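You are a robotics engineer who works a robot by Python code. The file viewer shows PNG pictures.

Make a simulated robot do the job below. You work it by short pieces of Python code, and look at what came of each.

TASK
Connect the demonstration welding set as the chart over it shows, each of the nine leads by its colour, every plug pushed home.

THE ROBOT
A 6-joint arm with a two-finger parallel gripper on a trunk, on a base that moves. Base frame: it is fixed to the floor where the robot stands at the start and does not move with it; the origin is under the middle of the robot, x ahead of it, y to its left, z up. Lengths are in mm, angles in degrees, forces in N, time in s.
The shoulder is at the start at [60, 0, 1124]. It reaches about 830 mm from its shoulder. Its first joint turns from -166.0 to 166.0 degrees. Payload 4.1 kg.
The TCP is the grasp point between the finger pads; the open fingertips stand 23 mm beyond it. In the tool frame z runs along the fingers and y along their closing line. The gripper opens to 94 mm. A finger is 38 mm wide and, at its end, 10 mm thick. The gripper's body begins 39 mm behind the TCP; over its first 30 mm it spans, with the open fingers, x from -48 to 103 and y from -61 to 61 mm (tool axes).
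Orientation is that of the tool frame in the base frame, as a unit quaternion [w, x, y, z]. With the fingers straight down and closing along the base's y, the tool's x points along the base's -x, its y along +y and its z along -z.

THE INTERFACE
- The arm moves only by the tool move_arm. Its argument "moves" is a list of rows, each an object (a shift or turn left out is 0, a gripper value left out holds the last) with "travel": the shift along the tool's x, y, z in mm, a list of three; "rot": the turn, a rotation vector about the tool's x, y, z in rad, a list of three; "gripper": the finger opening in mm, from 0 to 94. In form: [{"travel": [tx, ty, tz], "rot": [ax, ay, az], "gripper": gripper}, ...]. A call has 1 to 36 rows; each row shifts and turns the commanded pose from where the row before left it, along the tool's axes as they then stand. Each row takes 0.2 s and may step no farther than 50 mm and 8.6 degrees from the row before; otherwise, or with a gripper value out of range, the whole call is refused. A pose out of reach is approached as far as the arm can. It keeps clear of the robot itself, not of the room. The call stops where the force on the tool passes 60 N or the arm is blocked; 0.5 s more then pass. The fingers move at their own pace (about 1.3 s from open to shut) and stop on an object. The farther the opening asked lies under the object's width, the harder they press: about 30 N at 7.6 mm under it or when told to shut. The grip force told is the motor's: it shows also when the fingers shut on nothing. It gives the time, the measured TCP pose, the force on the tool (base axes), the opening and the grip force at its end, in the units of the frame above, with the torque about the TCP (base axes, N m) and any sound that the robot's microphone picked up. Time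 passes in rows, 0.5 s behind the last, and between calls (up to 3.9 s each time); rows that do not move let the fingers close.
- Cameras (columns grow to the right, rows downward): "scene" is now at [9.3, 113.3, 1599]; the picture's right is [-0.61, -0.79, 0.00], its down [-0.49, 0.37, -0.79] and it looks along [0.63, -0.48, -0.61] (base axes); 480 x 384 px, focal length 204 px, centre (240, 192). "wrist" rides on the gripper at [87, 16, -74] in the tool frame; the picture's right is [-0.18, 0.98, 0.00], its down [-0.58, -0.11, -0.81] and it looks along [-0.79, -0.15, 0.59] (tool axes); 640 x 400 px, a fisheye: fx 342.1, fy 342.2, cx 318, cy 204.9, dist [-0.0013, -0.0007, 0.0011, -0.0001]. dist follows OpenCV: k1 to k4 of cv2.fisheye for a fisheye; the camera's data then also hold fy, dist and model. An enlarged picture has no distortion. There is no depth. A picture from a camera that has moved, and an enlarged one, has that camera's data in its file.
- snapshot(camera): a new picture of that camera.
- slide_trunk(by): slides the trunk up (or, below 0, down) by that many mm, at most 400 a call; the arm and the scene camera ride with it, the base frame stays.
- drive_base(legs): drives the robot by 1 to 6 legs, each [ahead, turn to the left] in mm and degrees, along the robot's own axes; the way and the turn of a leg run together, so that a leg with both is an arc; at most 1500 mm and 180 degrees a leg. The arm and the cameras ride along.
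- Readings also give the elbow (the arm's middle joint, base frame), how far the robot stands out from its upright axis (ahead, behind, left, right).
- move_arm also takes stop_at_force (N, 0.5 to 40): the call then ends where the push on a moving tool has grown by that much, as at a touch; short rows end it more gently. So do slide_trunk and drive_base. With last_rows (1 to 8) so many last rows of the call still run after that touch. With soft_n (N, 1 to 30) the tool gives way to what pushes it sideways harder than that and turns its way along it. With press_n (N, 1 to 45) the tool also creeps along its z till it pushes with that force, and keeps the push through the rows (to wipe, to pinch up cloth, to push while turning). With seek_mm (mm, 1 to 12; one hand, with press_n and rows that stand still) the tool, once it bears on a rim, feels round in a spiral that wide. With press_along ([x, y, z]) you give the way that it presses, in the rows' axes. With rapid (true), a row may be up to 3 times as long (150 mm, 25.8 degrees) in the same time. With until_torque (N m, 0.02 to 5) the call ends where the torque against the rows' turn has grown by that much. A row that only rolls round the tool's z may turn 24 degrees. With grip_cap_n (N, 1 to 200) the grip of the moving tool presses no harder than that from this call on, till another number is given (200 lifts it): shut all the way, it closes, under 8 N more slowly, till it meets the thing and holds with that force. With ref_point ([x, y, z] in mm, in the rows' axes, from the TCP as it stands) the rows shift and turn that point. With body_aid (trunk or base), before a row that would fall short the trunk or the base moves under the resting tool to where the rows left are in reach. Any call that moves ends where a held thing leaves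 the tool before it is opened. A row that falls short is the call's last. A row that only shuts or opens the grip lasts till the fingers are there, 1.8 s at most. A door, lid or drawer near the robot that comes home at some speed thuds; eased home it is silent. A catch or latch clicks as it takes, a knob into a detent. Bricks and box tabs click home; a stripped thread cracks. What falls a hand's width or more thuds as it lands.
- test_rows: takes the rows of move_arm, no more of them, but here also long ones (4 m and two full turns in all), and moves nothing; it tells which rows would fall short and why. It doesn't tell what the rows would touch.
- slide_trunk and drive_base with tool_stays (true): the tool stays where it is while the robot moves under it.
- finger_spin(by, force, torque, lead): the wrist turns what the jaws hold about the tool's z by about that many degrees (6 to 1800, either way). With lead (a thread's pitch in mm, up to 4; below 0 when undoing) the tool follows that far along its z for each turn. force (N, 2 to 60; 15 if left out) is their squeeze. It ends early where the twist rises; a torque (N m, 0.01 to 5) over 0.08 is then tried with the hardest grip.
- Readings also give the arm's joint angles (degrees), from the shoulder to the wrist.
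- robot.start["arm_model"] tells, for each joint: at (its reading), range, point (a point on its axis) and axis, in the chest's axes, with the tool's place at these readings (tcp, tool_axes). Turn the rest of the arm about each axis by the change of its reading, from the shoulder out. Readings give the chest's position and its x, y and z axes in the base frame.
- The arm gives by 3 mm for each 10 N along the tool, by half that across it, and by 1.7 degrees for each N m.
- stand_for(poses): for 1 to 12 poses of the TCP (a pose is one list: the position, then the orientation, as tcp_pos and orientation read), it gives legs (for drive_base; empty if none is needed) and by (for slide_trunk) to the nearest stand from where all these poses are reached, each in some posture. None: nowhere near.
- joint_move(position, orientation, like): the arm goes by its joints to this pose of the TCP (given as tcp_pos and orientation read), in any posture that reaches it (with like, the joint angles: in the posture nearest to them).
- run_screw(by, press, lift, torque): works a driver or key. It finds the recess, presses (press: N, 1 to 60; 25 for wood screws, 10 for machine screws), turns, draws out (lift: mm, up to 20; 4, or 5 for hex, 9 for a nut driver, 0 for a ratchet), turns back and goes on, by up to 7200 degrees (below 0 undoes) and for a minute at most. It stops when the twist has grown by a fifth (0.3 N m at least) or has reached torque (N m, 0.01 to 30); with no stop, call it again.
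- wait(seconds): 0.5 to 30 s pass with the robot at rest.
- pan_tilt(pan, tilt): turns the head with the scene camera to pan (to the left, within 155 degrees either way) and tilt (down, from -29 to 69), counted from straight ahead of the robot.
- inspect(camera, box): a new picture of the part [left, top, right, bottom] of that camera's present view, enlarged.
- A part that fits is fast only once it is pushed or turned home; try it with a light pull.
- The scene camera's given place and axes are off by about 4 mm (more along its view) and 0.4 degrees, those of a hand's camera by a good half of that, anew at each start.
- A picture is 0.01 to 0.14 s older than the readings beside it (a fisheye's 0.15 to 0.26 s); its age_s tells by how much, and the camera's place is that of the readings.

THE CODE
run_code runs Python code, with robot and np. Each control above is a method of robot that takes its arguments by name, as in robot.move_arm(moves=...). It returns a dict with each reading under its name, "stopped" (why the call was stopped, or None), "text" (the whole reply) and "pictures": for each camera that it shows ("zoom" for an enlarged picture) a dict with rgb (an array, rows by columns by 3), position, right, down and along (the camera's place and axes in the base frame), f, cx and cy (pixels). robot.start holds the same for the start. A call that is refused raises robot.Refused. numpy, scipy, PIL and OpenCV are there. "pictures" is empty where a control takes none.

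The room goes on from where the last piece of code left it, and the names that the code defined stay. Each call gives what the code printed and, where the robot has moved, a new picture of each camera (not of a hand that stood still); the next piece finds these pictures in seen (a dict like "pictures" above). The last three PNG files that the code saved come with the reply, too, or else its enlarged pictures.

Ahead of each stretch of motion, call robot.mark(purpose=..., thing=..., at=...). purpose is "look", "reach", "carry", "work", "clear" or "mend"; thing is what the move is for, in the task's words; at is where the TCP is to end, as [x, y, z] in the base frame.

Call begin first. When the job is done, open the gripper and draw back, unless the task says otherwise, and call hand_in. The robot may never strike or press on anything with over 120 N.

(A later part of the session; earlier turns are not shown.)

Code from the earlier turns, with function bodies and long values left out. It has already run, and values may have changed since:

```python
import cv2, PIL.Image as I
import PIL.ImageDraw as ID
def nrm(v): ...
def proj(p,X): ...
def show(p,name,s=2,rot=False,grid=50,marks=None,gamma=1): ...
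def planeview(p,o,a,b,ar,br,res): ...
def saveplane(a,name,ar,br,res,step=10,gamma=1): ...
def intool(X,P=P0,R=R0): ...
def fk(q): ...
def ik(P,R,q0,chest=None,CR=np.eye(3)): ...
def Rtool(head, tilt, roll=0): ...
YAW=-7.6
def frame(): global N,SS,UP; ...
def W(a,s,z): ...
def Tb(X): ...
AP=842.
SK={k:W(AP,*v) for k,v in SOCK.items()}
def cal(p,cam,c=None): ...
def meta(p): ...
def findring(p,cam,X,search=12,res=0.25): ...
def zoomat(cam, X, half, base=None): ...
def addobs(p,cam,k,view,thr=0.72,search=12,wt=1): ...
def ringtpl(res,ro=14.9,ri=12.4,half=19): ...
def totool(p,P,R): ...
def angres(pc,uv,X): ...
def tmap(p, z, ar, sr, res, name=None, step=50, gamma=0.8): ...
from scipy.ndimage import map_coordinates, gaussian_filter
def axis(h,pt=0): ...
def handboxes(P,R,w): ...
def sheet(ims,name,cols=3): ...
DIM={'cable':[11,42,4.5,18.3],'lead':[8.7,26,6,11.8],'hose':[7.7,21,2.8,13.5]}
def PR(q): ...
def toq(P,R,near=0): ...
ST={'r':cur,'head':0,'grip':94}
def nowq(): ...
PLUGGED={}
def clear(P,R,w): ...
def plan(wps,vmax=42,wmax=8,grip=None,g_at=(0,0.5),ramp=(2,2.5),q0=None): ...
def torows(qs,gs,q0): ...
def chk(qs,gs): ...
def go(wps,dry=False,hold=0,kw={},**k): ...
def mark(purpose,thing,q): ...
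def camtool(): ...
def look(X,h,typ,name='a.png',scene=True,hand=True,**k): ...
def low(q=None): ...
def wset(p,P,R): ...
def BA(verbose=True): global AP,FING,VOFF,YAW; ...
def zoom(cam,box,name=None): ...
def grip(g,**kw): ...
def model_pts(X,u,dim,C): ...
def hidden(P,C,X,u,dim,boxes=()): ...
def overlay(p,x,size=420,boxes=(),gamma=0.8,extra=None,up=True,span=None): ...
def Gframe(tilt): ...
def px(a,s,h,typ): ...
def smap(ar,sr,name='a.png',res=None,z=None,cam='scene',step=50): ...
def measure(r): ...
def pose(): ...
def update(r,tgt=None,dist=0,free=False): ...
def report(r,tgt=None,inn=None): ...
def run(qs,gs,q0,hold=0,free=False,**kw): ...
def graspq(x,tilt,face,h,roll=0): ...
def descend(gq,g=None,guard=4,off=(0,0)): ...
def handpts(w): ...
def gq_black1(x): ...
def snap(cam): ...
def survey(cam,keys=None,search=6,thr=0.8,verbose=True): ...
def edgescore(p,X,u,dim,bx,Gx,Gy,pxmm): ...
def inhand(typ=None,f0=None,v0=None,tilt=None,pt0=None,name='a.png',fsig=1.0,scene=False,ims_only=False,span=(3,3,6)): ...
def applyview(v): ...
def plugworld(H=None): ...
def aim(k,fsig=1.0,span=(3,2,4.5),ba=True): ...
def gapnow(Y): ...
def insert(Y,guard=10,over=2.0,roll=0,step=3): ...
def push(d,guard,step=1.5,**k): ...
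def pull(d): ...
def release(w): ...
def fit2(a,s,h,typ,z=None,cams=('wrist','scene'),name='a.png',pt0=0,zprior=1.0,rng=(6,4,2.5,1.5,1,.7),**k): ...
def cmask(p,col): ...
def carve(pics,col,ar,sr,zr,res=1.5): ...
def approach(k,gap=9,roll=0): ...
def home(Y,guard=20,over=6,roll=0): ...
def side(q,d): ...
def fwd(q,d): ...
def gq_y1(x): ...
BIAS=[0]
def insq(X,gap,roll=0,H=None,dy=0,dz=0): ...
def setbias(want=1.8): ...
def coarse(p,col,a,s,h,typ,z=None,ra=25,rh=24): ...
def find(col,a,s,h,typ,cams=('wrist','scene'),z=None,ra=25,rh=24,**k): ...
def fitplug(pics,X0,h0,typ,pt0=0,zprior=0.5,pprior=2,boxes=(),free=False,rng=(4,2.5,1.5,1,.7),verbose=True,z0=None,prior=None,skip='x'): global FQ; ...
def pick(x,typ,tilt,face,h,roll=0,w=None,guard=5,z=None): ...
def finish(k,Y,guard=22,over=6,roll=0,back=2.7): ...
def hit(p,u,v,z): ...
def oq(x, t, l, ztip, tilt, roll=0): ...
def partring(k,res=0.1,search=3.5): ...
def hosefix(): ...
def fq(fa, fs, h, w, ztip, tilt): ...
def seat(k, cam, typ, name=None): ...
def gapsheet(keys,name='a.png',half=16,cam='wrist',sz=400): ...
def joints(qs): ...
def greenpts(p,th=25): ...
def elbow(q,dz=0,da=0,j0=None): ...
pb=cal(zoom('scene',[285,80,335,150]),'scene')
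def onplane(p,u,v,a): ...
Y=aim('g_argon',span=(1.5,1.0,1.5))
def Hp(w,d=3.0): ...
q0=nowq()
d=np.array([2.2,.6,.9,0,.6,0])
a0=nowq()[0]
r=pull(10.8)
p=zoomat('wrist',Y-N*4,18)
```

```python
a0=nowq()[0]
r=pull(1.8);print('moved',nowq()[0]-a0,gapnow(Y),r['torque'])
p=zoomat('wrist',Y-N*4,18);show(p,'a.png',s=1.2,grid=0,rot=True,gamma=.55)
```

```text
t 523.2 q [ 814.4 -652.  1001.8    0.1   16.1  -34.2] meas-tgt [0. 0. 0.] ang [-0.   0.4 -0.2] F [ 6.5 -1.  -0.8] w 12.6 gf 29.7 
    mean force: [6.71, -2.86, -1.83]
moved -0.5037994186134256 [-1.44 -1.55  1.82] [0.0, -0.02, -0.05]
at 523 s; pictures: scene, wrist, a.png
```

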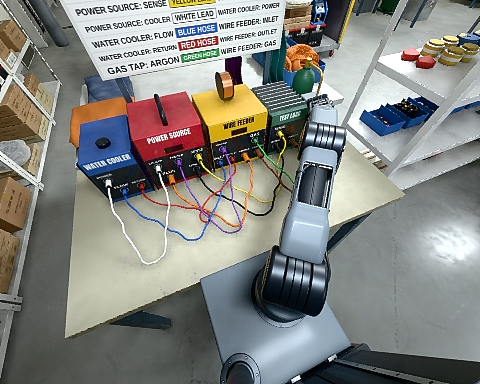

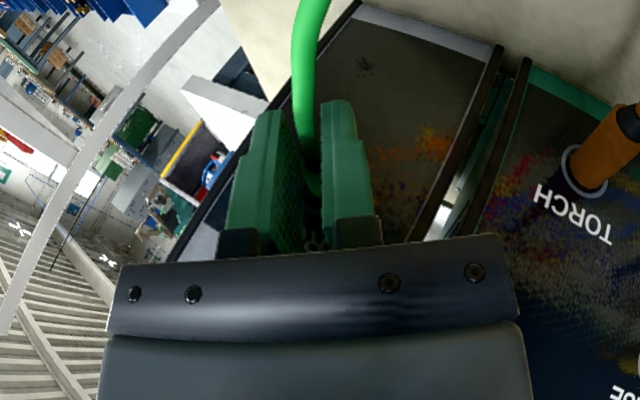

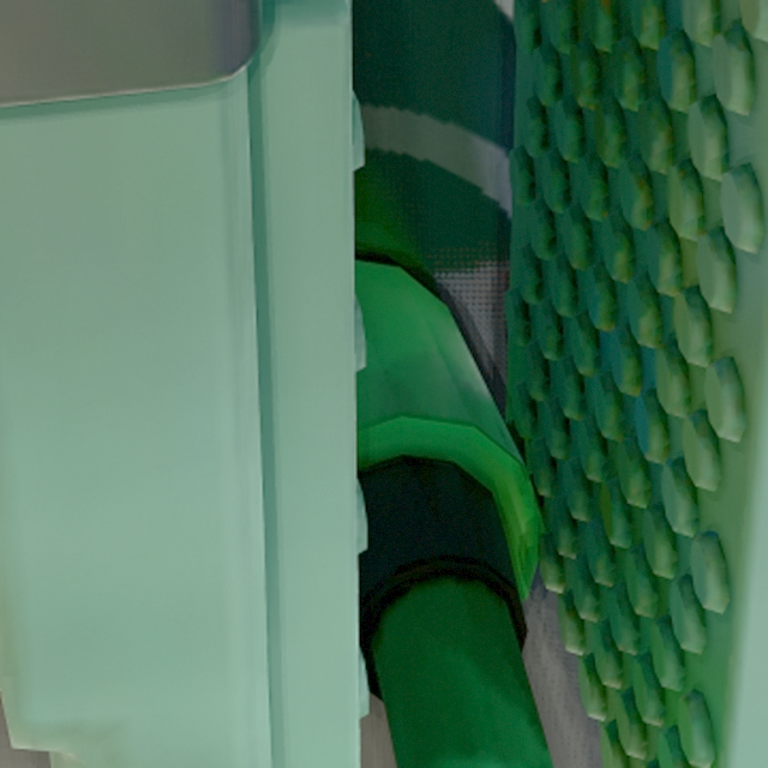

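```python
q0=nowq();d=np.array([14.4,3.7,0,0,1.3,0])
r=run([q0+d*f for f in (.2,.4,.6,.8,1,1,1)],[ST['grip']]*7,q0,stop_at_force=33,free=True);print(r['torque'],gapnow(Y),clear(*pose(),12.6)[0])
p=zoomat('wrist',Y-N*4,18);show(p,'a.png',s=1.2,grid=0,rot=True,gamma=.55)
```

```text
t 524.8 q [ 818.  -652.5 1002.5   -0.1   16.1  -34.1] meas-tgt [0. 0. 0.] ang [-0.2 -1.3  0.1] F [-20.8  -5.4  -1.3] w 12.7 gf 29.6 
    mean force: [-20.75, 0.71, -1.2]
[-0.01, 0.29, -0.41] [-4.97 -0.95  1.13] 0.7019119819406114
at 525 s; pictures: scene, wrist, a.png
```

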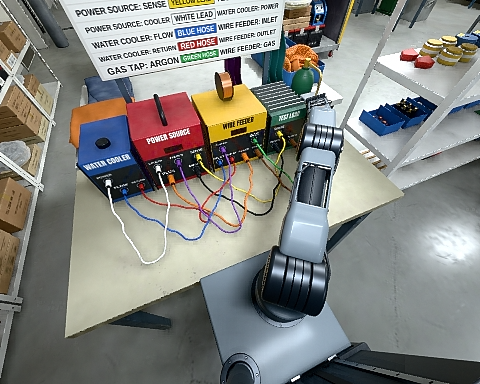

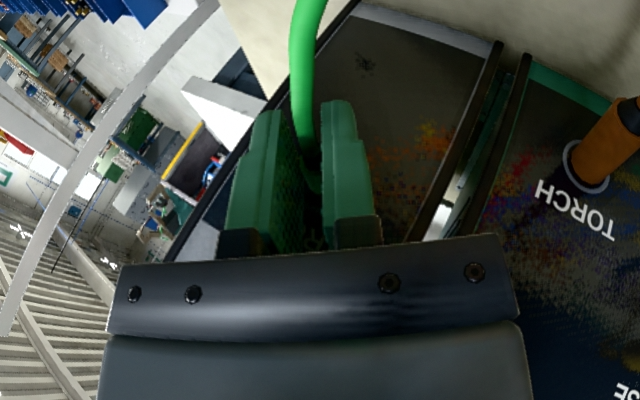

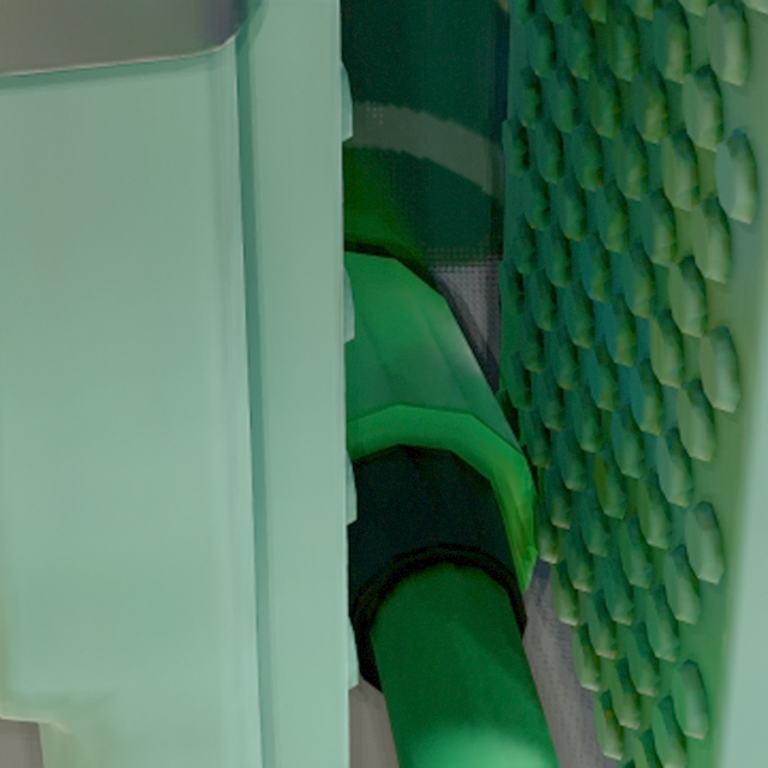

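```python
q0=nowq();d=np.array([-9.3,-2.6,0,0,-1,0])
mark('clear','green hose plug at ARGON',q0+[-15,25,45,0,0,0])
r=run([q0+d*.5,q0+d],[ST['grip']]*2,q0,free=True)
q=nowq();r=run([q]*2,[30,30],q,free=True)
PLUGGED['g_argon']='hose'
q0=nowq()
r=go([q0+[-8,19,28,0,-2,0]],vmax=20)
gapsheet(['g_argon','t_torch','t_sense','t_work'],half=12,sz=500)
```

```text
t 525.7 q [ 818.  -651.8 1002.5   -0.1   16.5  -34.2] meas-tgt [0. 0. 0.] ang [ 0.1  1.4 -0.1] F [-0.3 -2.4  0. ] w 12.7 gf 30.1 
t 526.8 q [ 815.6 -651.3 1002.7    0.1   15.9  -34. ] meas-tgt [0. 0. 0.] ang [ 0.1 -0.6  0.2] F [-0.2  0.6 -0.6] w 29.4 gf 0.1 
    mean force: [0.95, -0.32, 0.07]
rows 4 min panel gap 3.9 table gap 110.6 ik err 0.0 
 j min [ 37.  57.   0.  50. -27.  36. -27.] max [ 38.  62.   0.  55. -25.  38. -25.] end [ 37.  57.   0.  55. -27.  38. -25.]
t 528.1 q [ 808.4 -632.6 1030.4    0.    14.   -34.1] meas-tgt [ 1.5 -0.7 -0.7] ang [-0.   0.1 -0.1] F [-0.4  0.2  0. ] w 29.4 gf 0.0
at 528 s; pictures: scene, wrist, a.png
```

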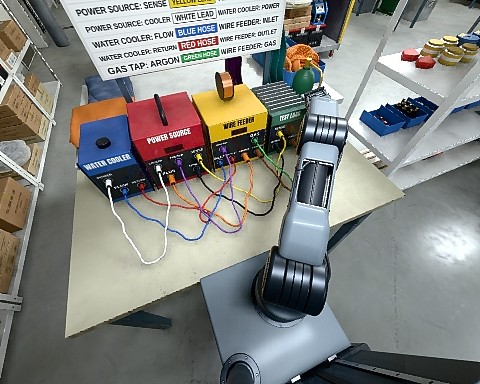

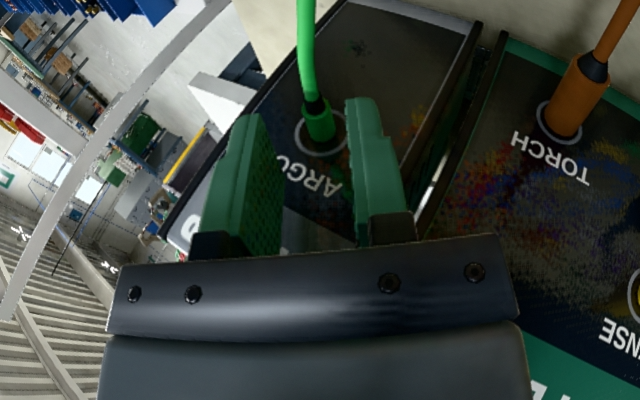

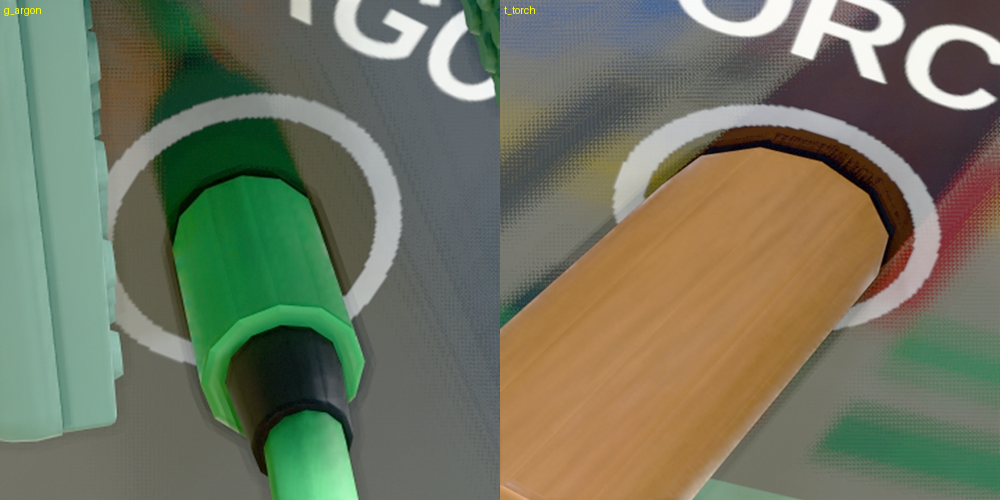

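```python
qe=[700,-330,1120,0,12,0]
mark('clear','welding set (all leads plugged)',qe)
r=go([nowq()+[-35,40,40,0,-1,8],qe],grip=80,g_at=(.3,1),vmax=40)
gapsheet(['f_gas','f_torch','f_power','t_sense','t_work','t_torch','f_control','f_inlet','f_outlet'],name='a.png',half=16,sz=400)
gapsheet(['g_argon','p_sense','p_minus','p_feeder','p_plus','p_cooler','c_return','c_flow','c_power'],name='b.png',half=16,sz=400)
```

```text
rows 11 min panel gap 14.5 table gap 142.6 ik err 0.0 
 j min [ 23.  12.   0.  57. -25.  39. -33.] max [ 38.  55.   0. 107.   6.  51. -26.] end [ 23.  12.   0. 107.   6.  51. -27.]
t 530.9 q [ 699.4 -329.9 1119.9   -0.1   12.    -0.2] meas-tgt [-1.2  0.1 -0.2] ang [-0.1 -0.  -0.2] F [-0.7  0.1  1. ] w 80.1 gf 0.0
at 531 s; pictures: scene, wrist, a.png, b.png
```

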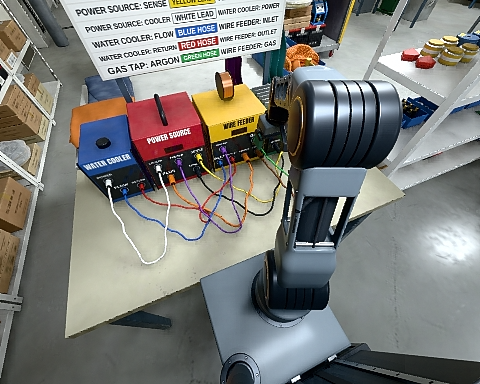

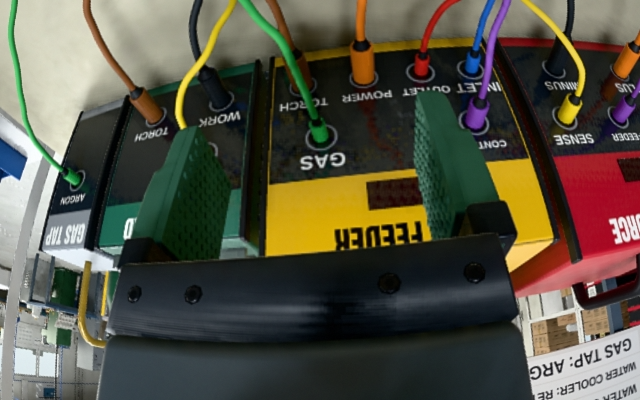

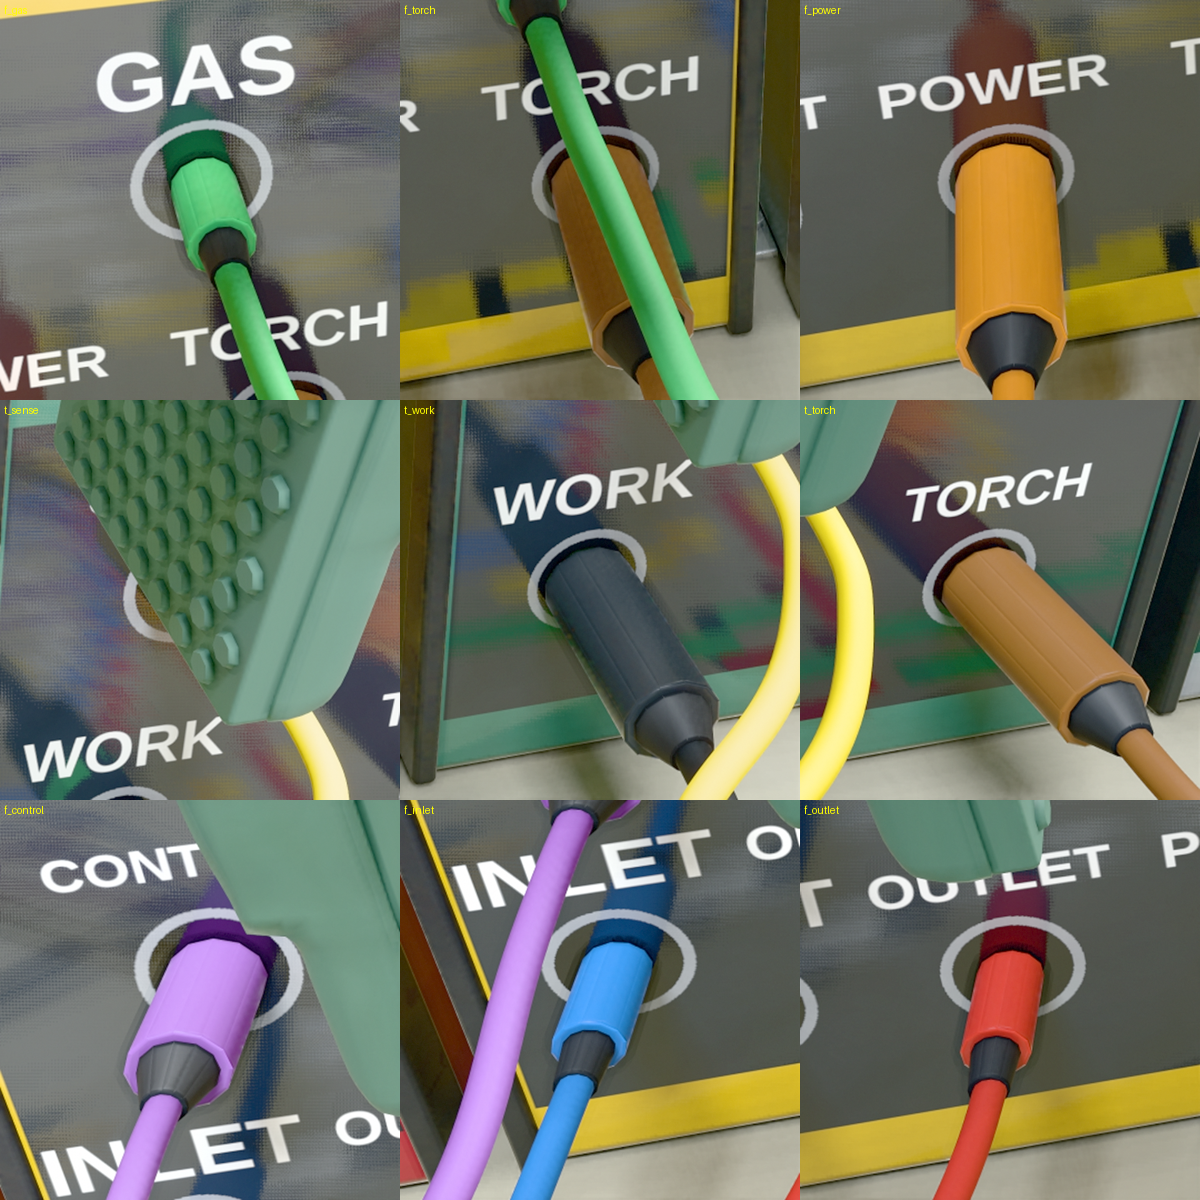

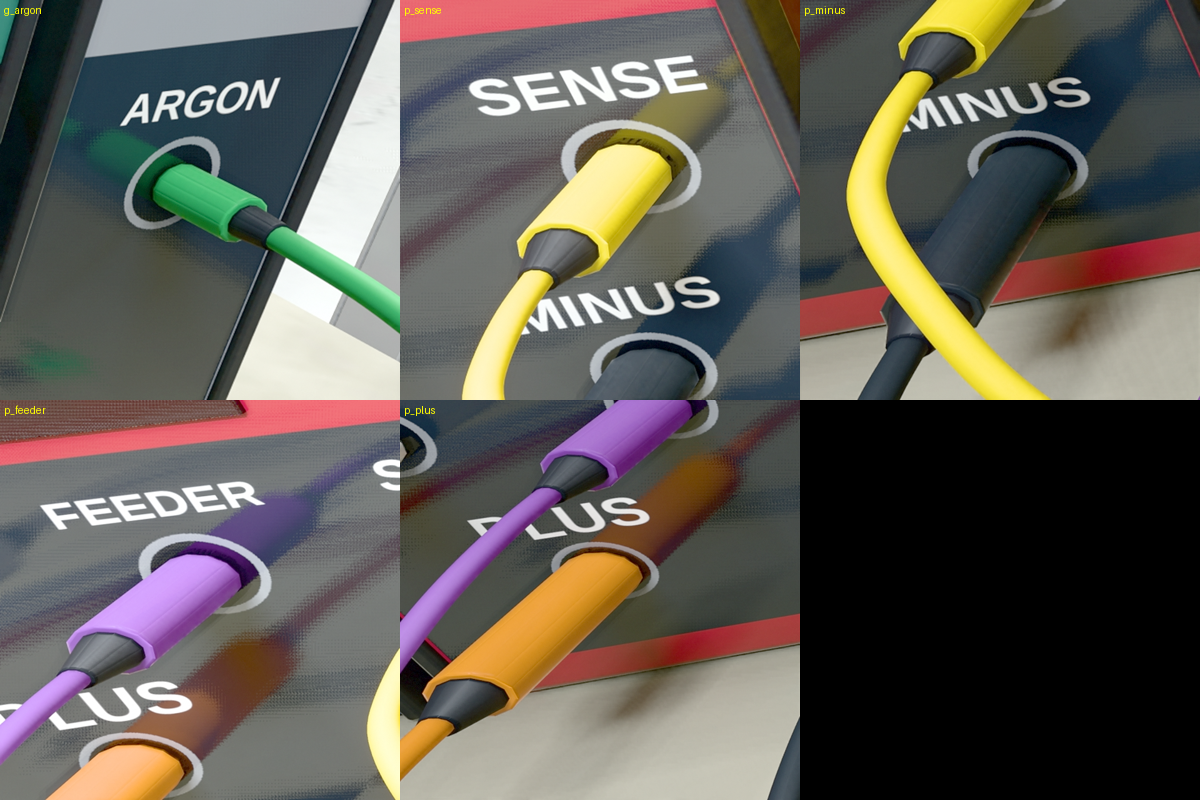

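```python
gapsheet(['c_power','c_flow','c_return','p_cooler','p_feeder','t_sense'],name='a.png',half=20,cam='scene',sz=400)
p=zoom('scene',[70,0,290,85]);show(p,'b.png',s=2.4,grid=0)
p=zoom('scene',[70,100,300,275]);show(p,'c.png',s=2.4,grid=0,gamma=.8)
```

```text
at 531 s; pictures: a.png, b.png, c.png
```

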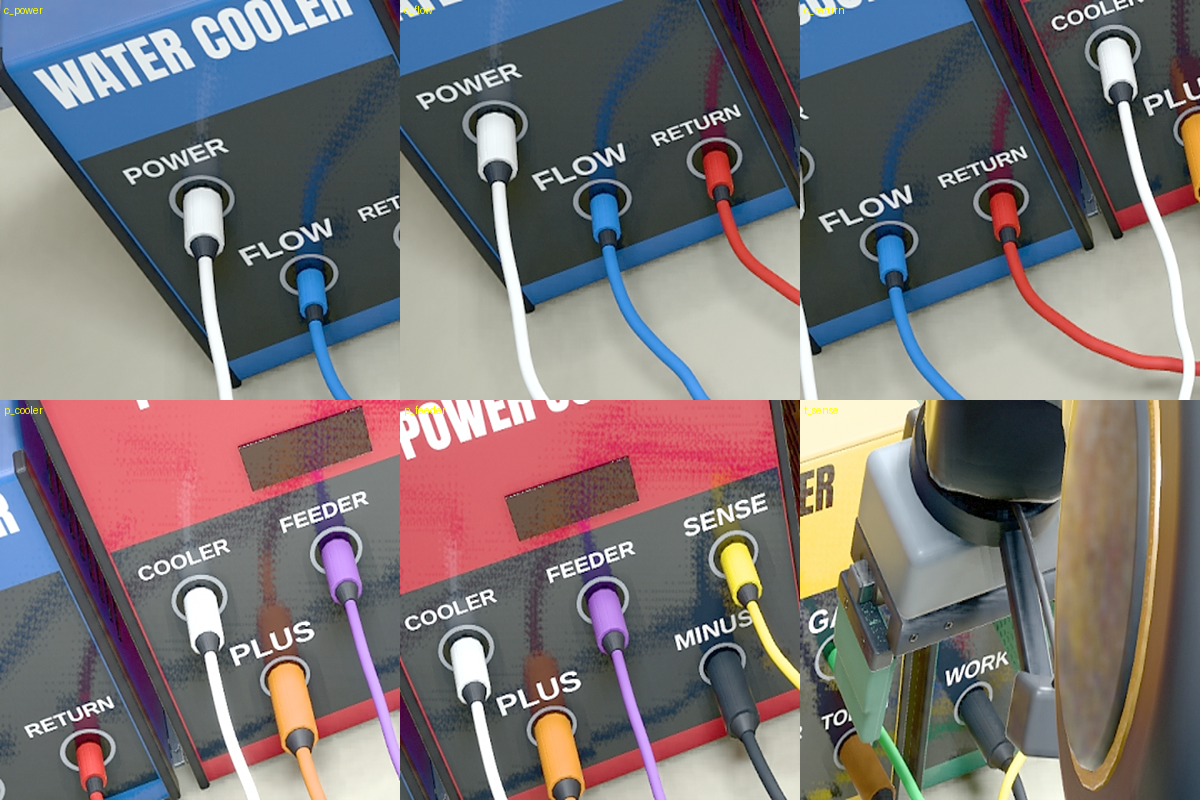

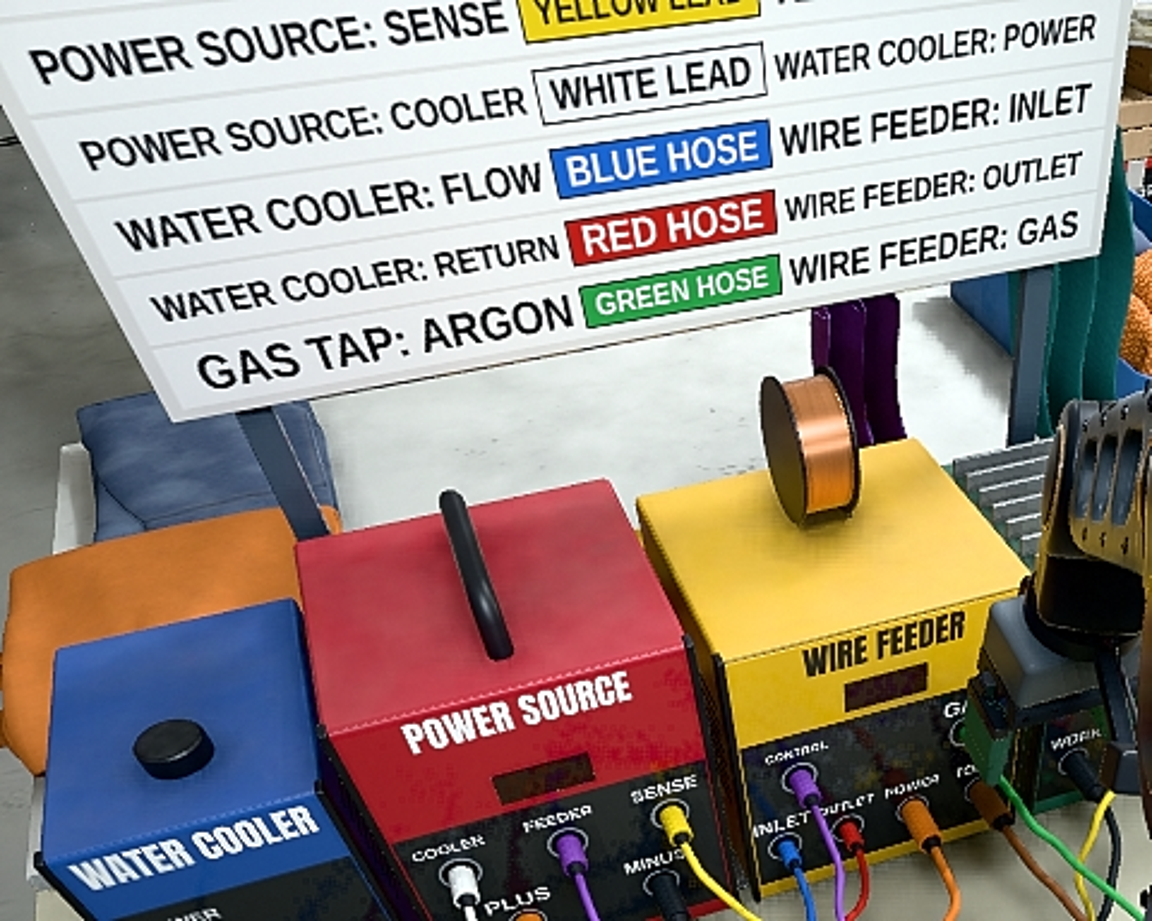

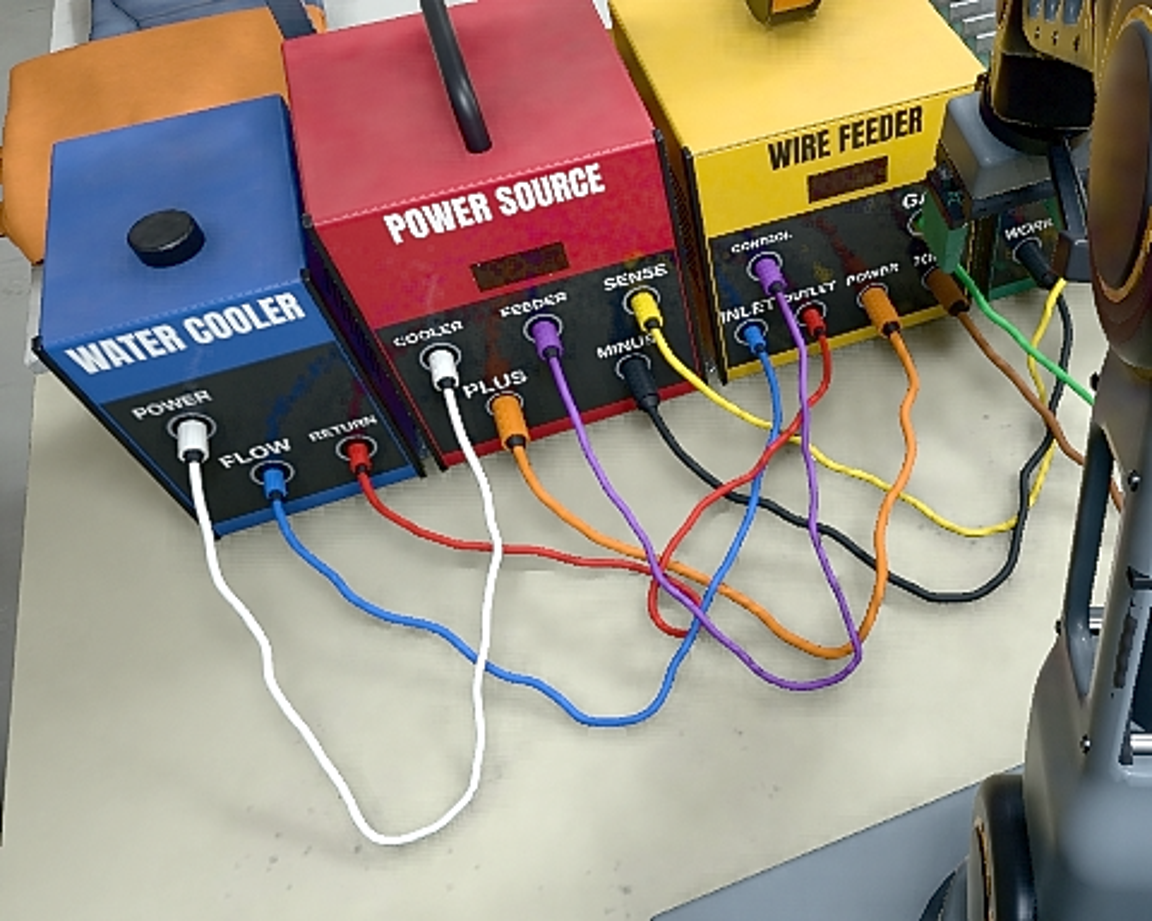

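```python
ims=[]
def seatview(p,k,typ):
    x=np.r_[SK[k]-N*.4,YAW,0,DIM[typ]]
    return overlay(p,x,400,[],span=DIM[typ][0]*2+DIM[typ][1]*.7,gamma=.7)
b=snap('scene')
for k,typ in [('c_power','lead'),('c_flow','hose'),('c_return','hose'),('p_cooler','lead'),('p_sense','lead')]:
    ims.append(seatview(cal(zoomat('scene',SK[k]-N*10,25,b),'scene'),k,typ))
ims.append(seatview(pb,'t_sense','lead'))
S=I.new('RGB',(1200,800))
for i,im in enumerate(ims):
    im=im if isinstance(im,I.Image) else I.fromarray(np.array(im));S.paste(im.resize((400,400)),(400*(i%3),400*(i//3)))
S.save('a.png');print(sorted(PLUGGED),len(PLUGGED))
```

```text
['c_flow', 'c_power', 'c_return', 'f_control', 'f_gas', 'f_inlet', 'f_outlet', 'f_power', 'f_torch', 'g_argon', 'p_cooler', 'p_feeder', 'p_minus', 'p_plus', 'p_sense', 't_sense', 't_torch', 't_work'] 18
at 531 s; pictures: a.png
```

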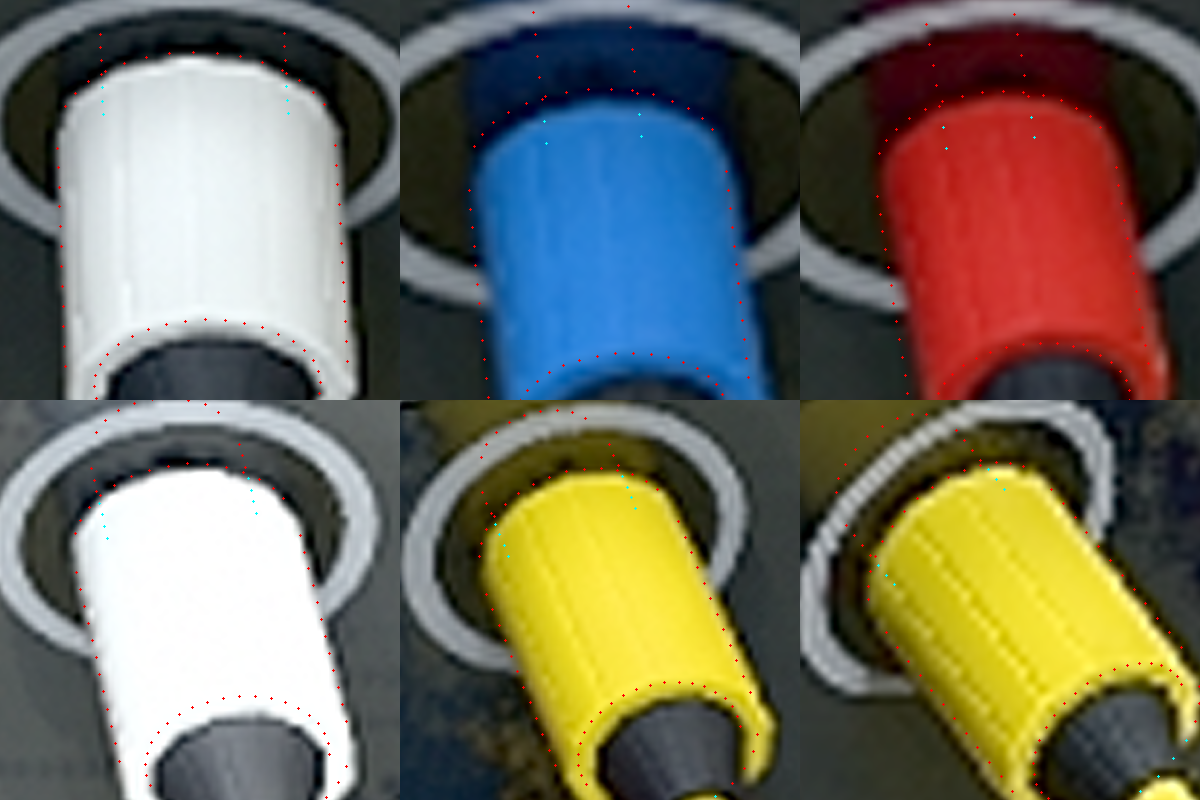

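```python
def prof(k,cam='scene',n=6):
    out=[]
    for it in range(n):
        b=snap(cam);p=cal(zoomat(cam,SK[k],25+it*3,b),cam);C=p['position']
        v=nrm(SK[k]-C);e=-(v-(v@N)*N);e=nrm(e)   # in-panel direction towards the camera
        t=np.arange(-18,18,.05);o=np.cross(N,e);rows=[]
        for off in (-1.5,-.75,0,.75,1.5):
            uv=proj(p,SK[k]+t[:,None]*e+off*o)-.5
            rows.append(np.stack([map_coordinates(p['rgb'][...,c].astype(float),[uv[:,1],uv[:,0]],order=1) for c in range(3)],1))
        out.append(np.mean(rows,0))
    return t,np.mean(out,0),np.degrees(np.arccos(v@N))
S=I.new('RGB',(1440,5*90));d=ID.Draw(S)
for i,k in enumerate(['c_flow','c_return','f_inlet','f_outlet']):
    t,P_,ang=prof(k)
    S.paste(I.fromarray(np.repeat(P_[None].clip(0,255).astype(np.uint8),70,0)).resize((1440,70)),(0,i*90));d.text((4,i*90+72),k,fill=(255,255,0))
    L=P_.min(1);m=t>9;w=np.clip(L[m]-np.median(L[m])-15,0,None);ring=(t[m]*w).sum()/w.sum()
    Mx=P_.max(1);mm=(t>2)&(t<9.5);hi=np.median(Mx[(t>1)&(t<4)]);lo=Mx[mm].min();edge=t[mm][np.argmax(Mx[mm]<(hi+lo)/2)]
    print(k,'view %.0f deg ring %.2f plug edge %.2f diff %.2f'%(ang,ring,edge,ring-edge))
S.save('a.png')
```

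```text
c_flow view 49 deg ring 13.82 plug edge 4.45 diff 9.37
c_return view 48 deg ring 13.77 plug edge 5.40 diff 8.37
f_inlet view 47 deg ring 13.76 plug edge 5.65 diff 8.11
f_outlet view 48 deg ring 13.71 plug edge 5.30 diff 8.41
at 531 s; pictures: a.png
```

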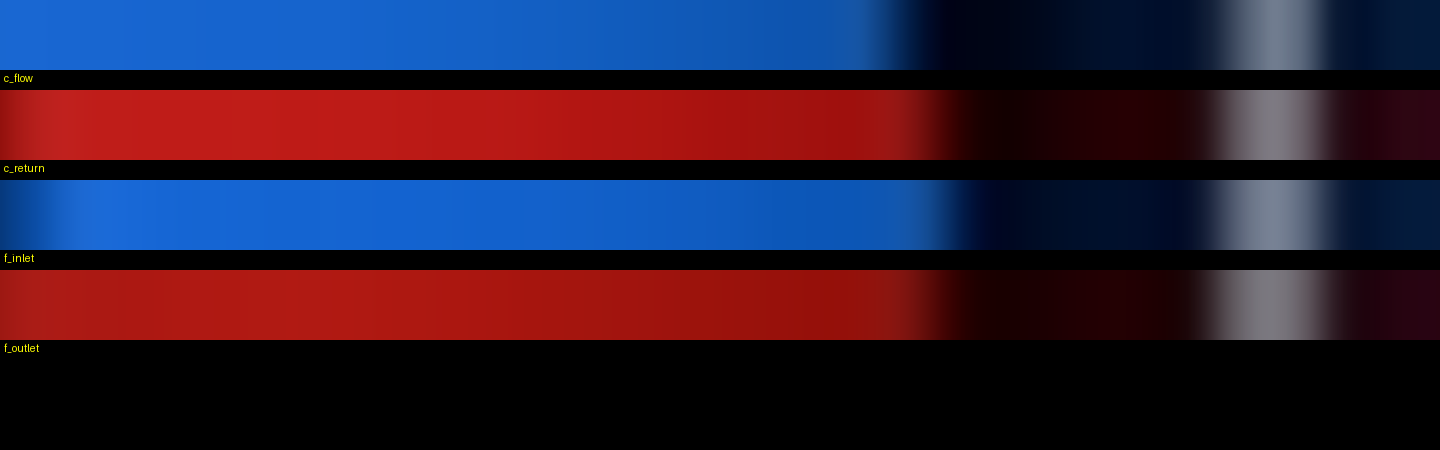

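```python
TYP={k:('hose' if k in('c_flow','c_return','f_inlet','f_outlet','f_gas','g_argon') else 'cable' if k in('p_plus','p_minus','f_power','f_torch','t_work','t_torch') else 'lead') for k in SK}
def prof2(k,cam,b,half=22):
    p=zoomat(cam,SK[k],half,b)
    if p is None: return None
    p=cal(p,cam);C=p['position'];v=nrm(SK[k]-C);e=nrm(-(v-(v@N)*N));t=np.arange(0,18,.025);o=np.cross(N,e);rows=[]
    for off in (-1,-.5,0,.5,1):
        uv=proj(p,SK[k]+t[:,None]*e+off*o)-.5
        rows.append(np.stack([map_coordinates(p['rgb'][...,c].astype(float),[uv[:,1],uv[:,0]],order=1) for c in range(3)],1))
    return t,np.mean(rows,0),np.degrees(np.arccos(v@N))
keys=sorted(SK,key=lambda k:(TYP[k],k));S=I.new('RGB',(1500,18*48));d=ID.Draw(S)
for j,cam in enumerate(('wrist','scene')):
    b=snap(cam)
    for i,k in enumerate(keys):
        o=prof2(k,cam,b)
        if o is None: continue
        t,P_,ang=o;Lm=P_.min(1);m=t>11.5;w=np.clip(Lm[m]-np.percentile(Lm[m],20)-15,0,None);ring=(t[m]*w).sum()/max(w.sum(),1e-6)
        im=I.fromarray(np.repeat((255*(P_[None]/255)**.6).clip(0,255).astype(np.uint8),32,0));S.paste(im,(j*760+int(round((13.8-ring)*40)) if w.sum()>0 else j*760,i*48))
        d.text((j*760+4,i*48+34),'%s %s view %.0f ring %.2f'%(k,cam,ang,ring),fill=(255,255,0))
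for j in (0,1):
    for mm in range(0,18): d.line([(j*760+mm*40,0),(j*760+mm*40,6)],fill=(255,255,255))
S.save('a.png')
```

```text
at 531 s; pictures: a.png
```

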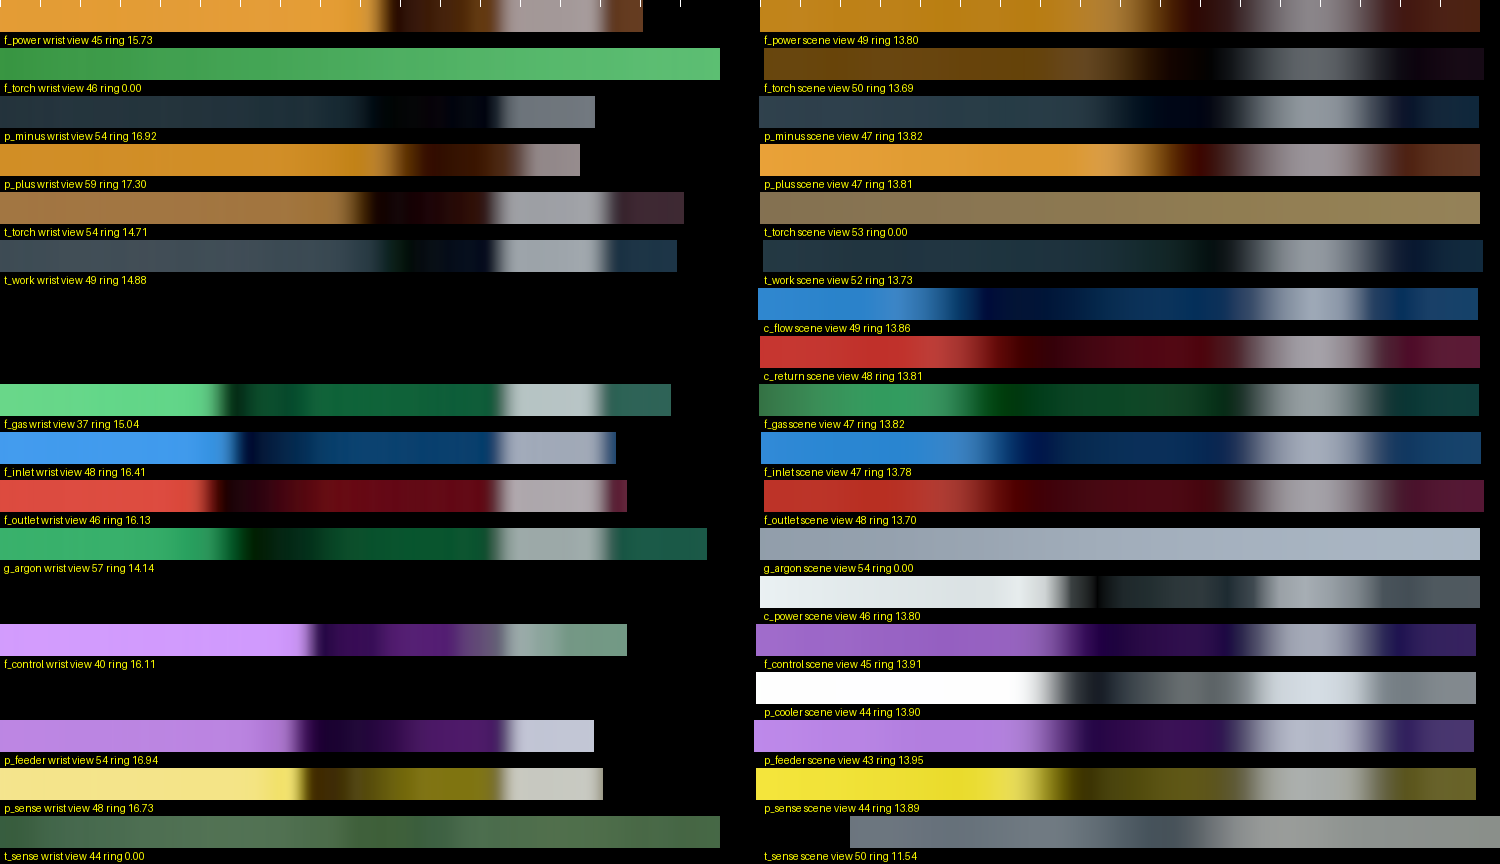

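```python
ims=[];PP={}
for k in ('c_flow','f_inlet','c_return','f_outlet'):
    acc=[]
    for it in range(10):
        b=snap('scene');p=cal(zoomat('scene',SK[k],24+it*2,b),'scene');C=p['position'];v=nrm(SK[k]-C);e=nrm(-(v-(v@N)*N));o=np.cross(N,e)
        T,O=np.meshgrid(np.arange(17,-38,-.1),np.arange(-17,17,.1),indexing='ij')
        uv=proj(p,SK[k]+T.reshape(-1,1)*e+O.reshape(-1,1)*o)-.5
        acc.append(np.stack([map_coordinates(p['rgb'][...,c].astype(float),[uv[:,1],uv[:,0]],order=3).reshape(T.shape) for c in range(3)],2))
    A=np.mean(acc,0);PP[k]=A;ims.append((255*(A.clip(0,255)/255)**.5).astype(np.uint8))
    pr=A[:,160:181].mean(1);ch=2 if k in('c_flow','f_inlet') else 0
    print(k,[int(pr[int(round((17-t)*10)),ch]) for t in np.arange(3,12.1,.5)])
I.fromarray(np.concatenate(ims,1)).save('a.png')
```

```text
c_flow [174, 167, 141, 101, 59, 28, 18, 19, 20, 22, 27, 32, 38, 43, 46, 46, 44, 43, 47]
f_inlet [184, 182, 180, 176, 162, 124, 74, 39, 29, 33, 38, 40, 42, 44, 44, 44, 40, 35, 43]
c_return [159, 159, 160, 151, 125, 84, 46, 25, 18, 19, 25, 30, 34, 37, 38, 38, 35, 30, 36]
f_outlet [148, 148, 147, 138, 115, 77, 44, 29, 25, 26, 28, 30, 33, 35, 35, 33, 28, 23, 35]
at 531 s; pictures: a.png
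```

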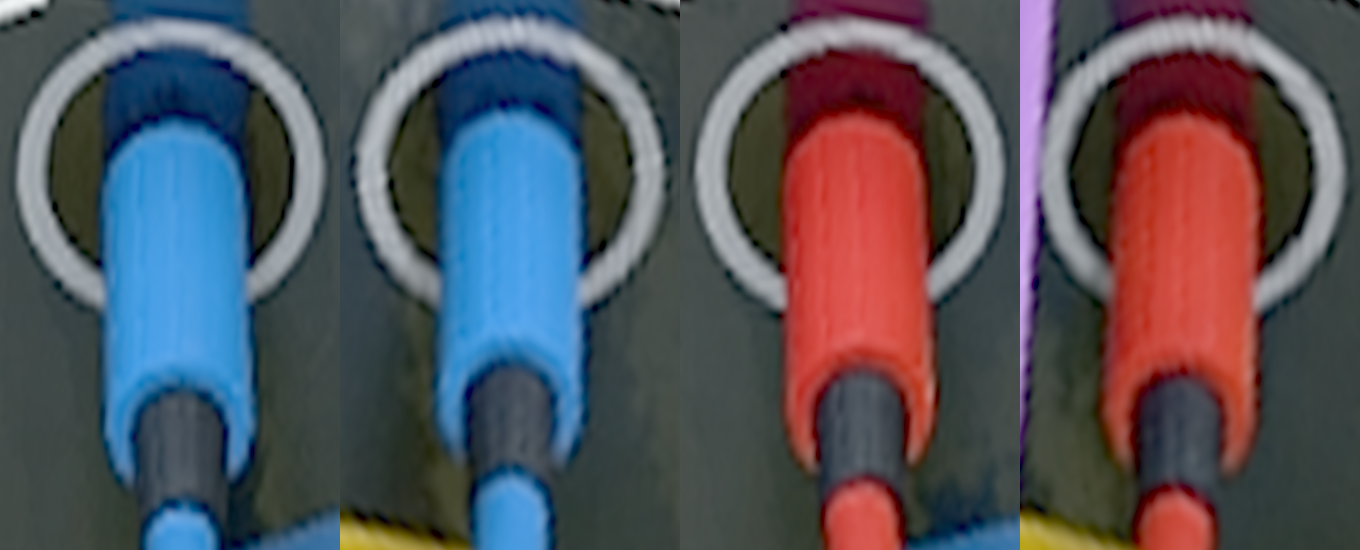

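```python
HB=dict(typ='hose',tilt=15,f=37.5,v=-17.5,pt=0,y=0);BIAS[0]=0;ROLL=36
gqb=insq(SK['c_flow'],0.8,ROLL,H=HB);P,R=PR(gqb);up=-Tb(R[:,2]);print(gqb.round(1),up.round(2),clear(P,R,24))
def dense(w):
    pts=[];h=w/2
    def box(x,y,z): return np.array([[a,b,c] for a in np.linspace(*x,7) for b in np.linspace(*y,9) for c in np.linspace(*z,7)])
    pts=[box((-19,19),(h,h+14),(-39,23)),box((-19,19),(-h-14,-h),(-39,23)),box((-27,27),(-51,51),(-88,-39)),box((-48,-27),(-15,15),(-82,-49)),box((27,103),(0,36),(-90,-52)),box((-42,42),(-42,42),(-200,-88))]
    return np.concatenate(pts)
obs={}
for k in ('c_power','c_return','p_cooler','p_plus','p_feeder'):
    a,s,z=Tb(SK[k]);Rb,L=DIM[TYP[k]][:2];drop=z-865
    obs[k]=np.array([[AP-d,s,z-(0 if d<L+15 else drop*min(1,((d-L-15)/170))**1.6),Rb if d<L else 5] for d in np.arange(0,230,4)])
def mind(q,w):
    P,R=PR(q);Q=(P+dense(w)@R.T)@np.array([N,SS,UP]).T
    return {k:round(float((np.linalg.norm(Q[:,None]-o[None,:,:3],axis=2)-o[None,:,3]).min()),1) for k,o in obs.items()}
hov=gqb+np.r_[up*34,0,0,0]
wp=[[705,-60,1135,0,13,8],[735,130,1085,0,15,28],gqb+np.r_[up*70,0,0,0]+[-16,12,4,0,0,0],hov]
qs,gs,q0=go(wp,dry=True,grip=24,vmax=42)
for q in qs[-9:]+[gqb+np.r_[up*15,0,0,0],gqb]: print(np.round(q),mind(q,24))
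t,P_,ang=None,None,None
C=pb['position'];k='t_sense';v=nrm(SK[k]-C);e=nrm(-(v-(v@N)*N));t=np.arange(4,17,.5);uv=proj(pb,SK[k]+t[:,None]*e)-.5
print('t_sense view %.0f'%np.degrees(np.arccos(v@N)),[(float(a),int(b)) for a,b in zip(t,map_coordinates(pb['rgb'][...,1].astype(float),[uv[:,1],uv[:,0]],order=1))])
```

```text
[813.  208.2 931.5   0.   15.   36. ] [-0.26 -0.57  0.78] (np.float64(4.619201038484562), np.float64(36.89102710381303))
rows 18 min panel gap 13.4 table gap 63.5 ik err 0.0 
 j min [-29.   5.   0.  81.   4.  26. -25.] max [ 21.  51.   0. 113.  57.  50.  15.] end [-29.  51.   0.  81.  57.  27. -14.]
[ 713.   27. 1124.    0.   14.   15.] {'c_power': 228.8, 'c_return': 221.0, 'p_cooler': 133.4, 'p_plus': 183.6, 'p_feeder': 125.2}
[ 719.   65. 1114.    0.   14.   20.] {'c_power': 193.3, 'c_return': 198.7, 'p_cooler': 111.7, 'p_plus': 170.3, 'p_feeder': 126.4}
[ 726.  101. 1101.    0.   15.   24.] {'c_power': 158.0, 'c_return': 170.9, 'p_cooler': 96.2, 'p_plus': 162.7, 'p_feeder': 136.6}
[ 737.  134. 1082.    0.   15.   29.] {'c_power': 122.0, 'c_return': 139.4, 'p_cooler': 89.7, 'p_plus': 158.2, 'p_feeder': 141.1}
[ 750.  156. 1052.    0.   15.   32.] {'c_power': 84.3, 'c_return': 103.6, 'p_cooler': 81.2, 'p_plus': 145.6, 'p_feeder': 128.7}
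[ 764.  171. 1018.    0.   15.   35.] {'c_power': 48.2, 'c_return': 68.0, 'p_cooler': 53.7, 'p_plus': 121.5, 'p_feeder': 118.8}
[782. 182. 985.   0.  15.  36.] {'c_power': 19.6, 'c_return': 37.2, 'p_cooler': 40.2, 'p_plus': 99.5, 'p_feeder': 108.0}
[798. 188. 965.   0.  15.  36.] {'c_power': 23.1, 'c_return': 24.3, 'p_cooler': 32.0, 'p_plus': 90.9, 'p_feeder': 103.7}
[804. 189. 958.   0.  15.  36.] {'c_power': 26.7, 'c_return': 20.3, 'p_cooler': 28.8, 'p_plus': 87.7, 'p_feeder': 100.0}
[809. 200. 943.   0.  15.  36.] {'c_power': 23.5, 'c_return': 20.1, 'p_cooler': 33.8, 'p_plus': 87.7, 'p_feeder': 100.0}
[813. 208. 931.   0.  15.  36.] {'c_power': 9.1, 'c_return': 9.3, 'p_cooler': 33.9, 'p_plus': 87.7, 'p_feeder': 99.8}
t_sense view 50 [(4.0, 185), (4.5, 185), (5.0, 186), (5.5, 187), (6.0, 191), (6.5, 188), (7.0, 165), (7.5, 123), (8.0, 69), (8.5, 30), (9.0, 6), (9.5, 6), (10.0, 15), (10.5, 23), (11.0, 29), (11.5, 33), (12.0, 52), (12.5, 91), (13.0, 122), (13.5, 134), (14.0, 134), (14.5, 119), (15.0, 84), (15.5, 35), (16.0, 38), (16.5, 42)]
at 531 s; pictures: none, as the robot has not moved
```

```python
mark('reach','blue hose plug at WATER COOLER: FLOW',gqb)
r=go(wp,grip=24,g_at=(.2,1),vmax=42)
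gapsheet(['c_flow','c_return','c_power','p_cooler'],half=12,sz=500,name='b.png')
Y,c,y,im=partring('c_flow');print(Tb(Y),Tb(SK['c_flow']),c);sheet([im],'a.png')
```

```text
rows 18 min panel gap 13.4 table gap 63.5 ik err 0.0 
 j min [-29.   5.   0.  81.   4.  26. -25.] max [ 21.  51.   0. 113.  57.  50.  15.] end [-29.  51.   0.  81.  57.  27. -14.]
t 534.9 q [803.4 189.1 958.5   0.2  15.   36. ] meas-tgt [-1.4  0.4  0.8] ang [0.2 0.  0. ] F [ 0.  -0.2 -0.8] w 23.5 gf 0.0 
[851.31 216.89 917.76] [851.31 218.49 917.32] 0.4967599421785993
at 535 s; pictures: scene, wrist, b.png, a.png
```

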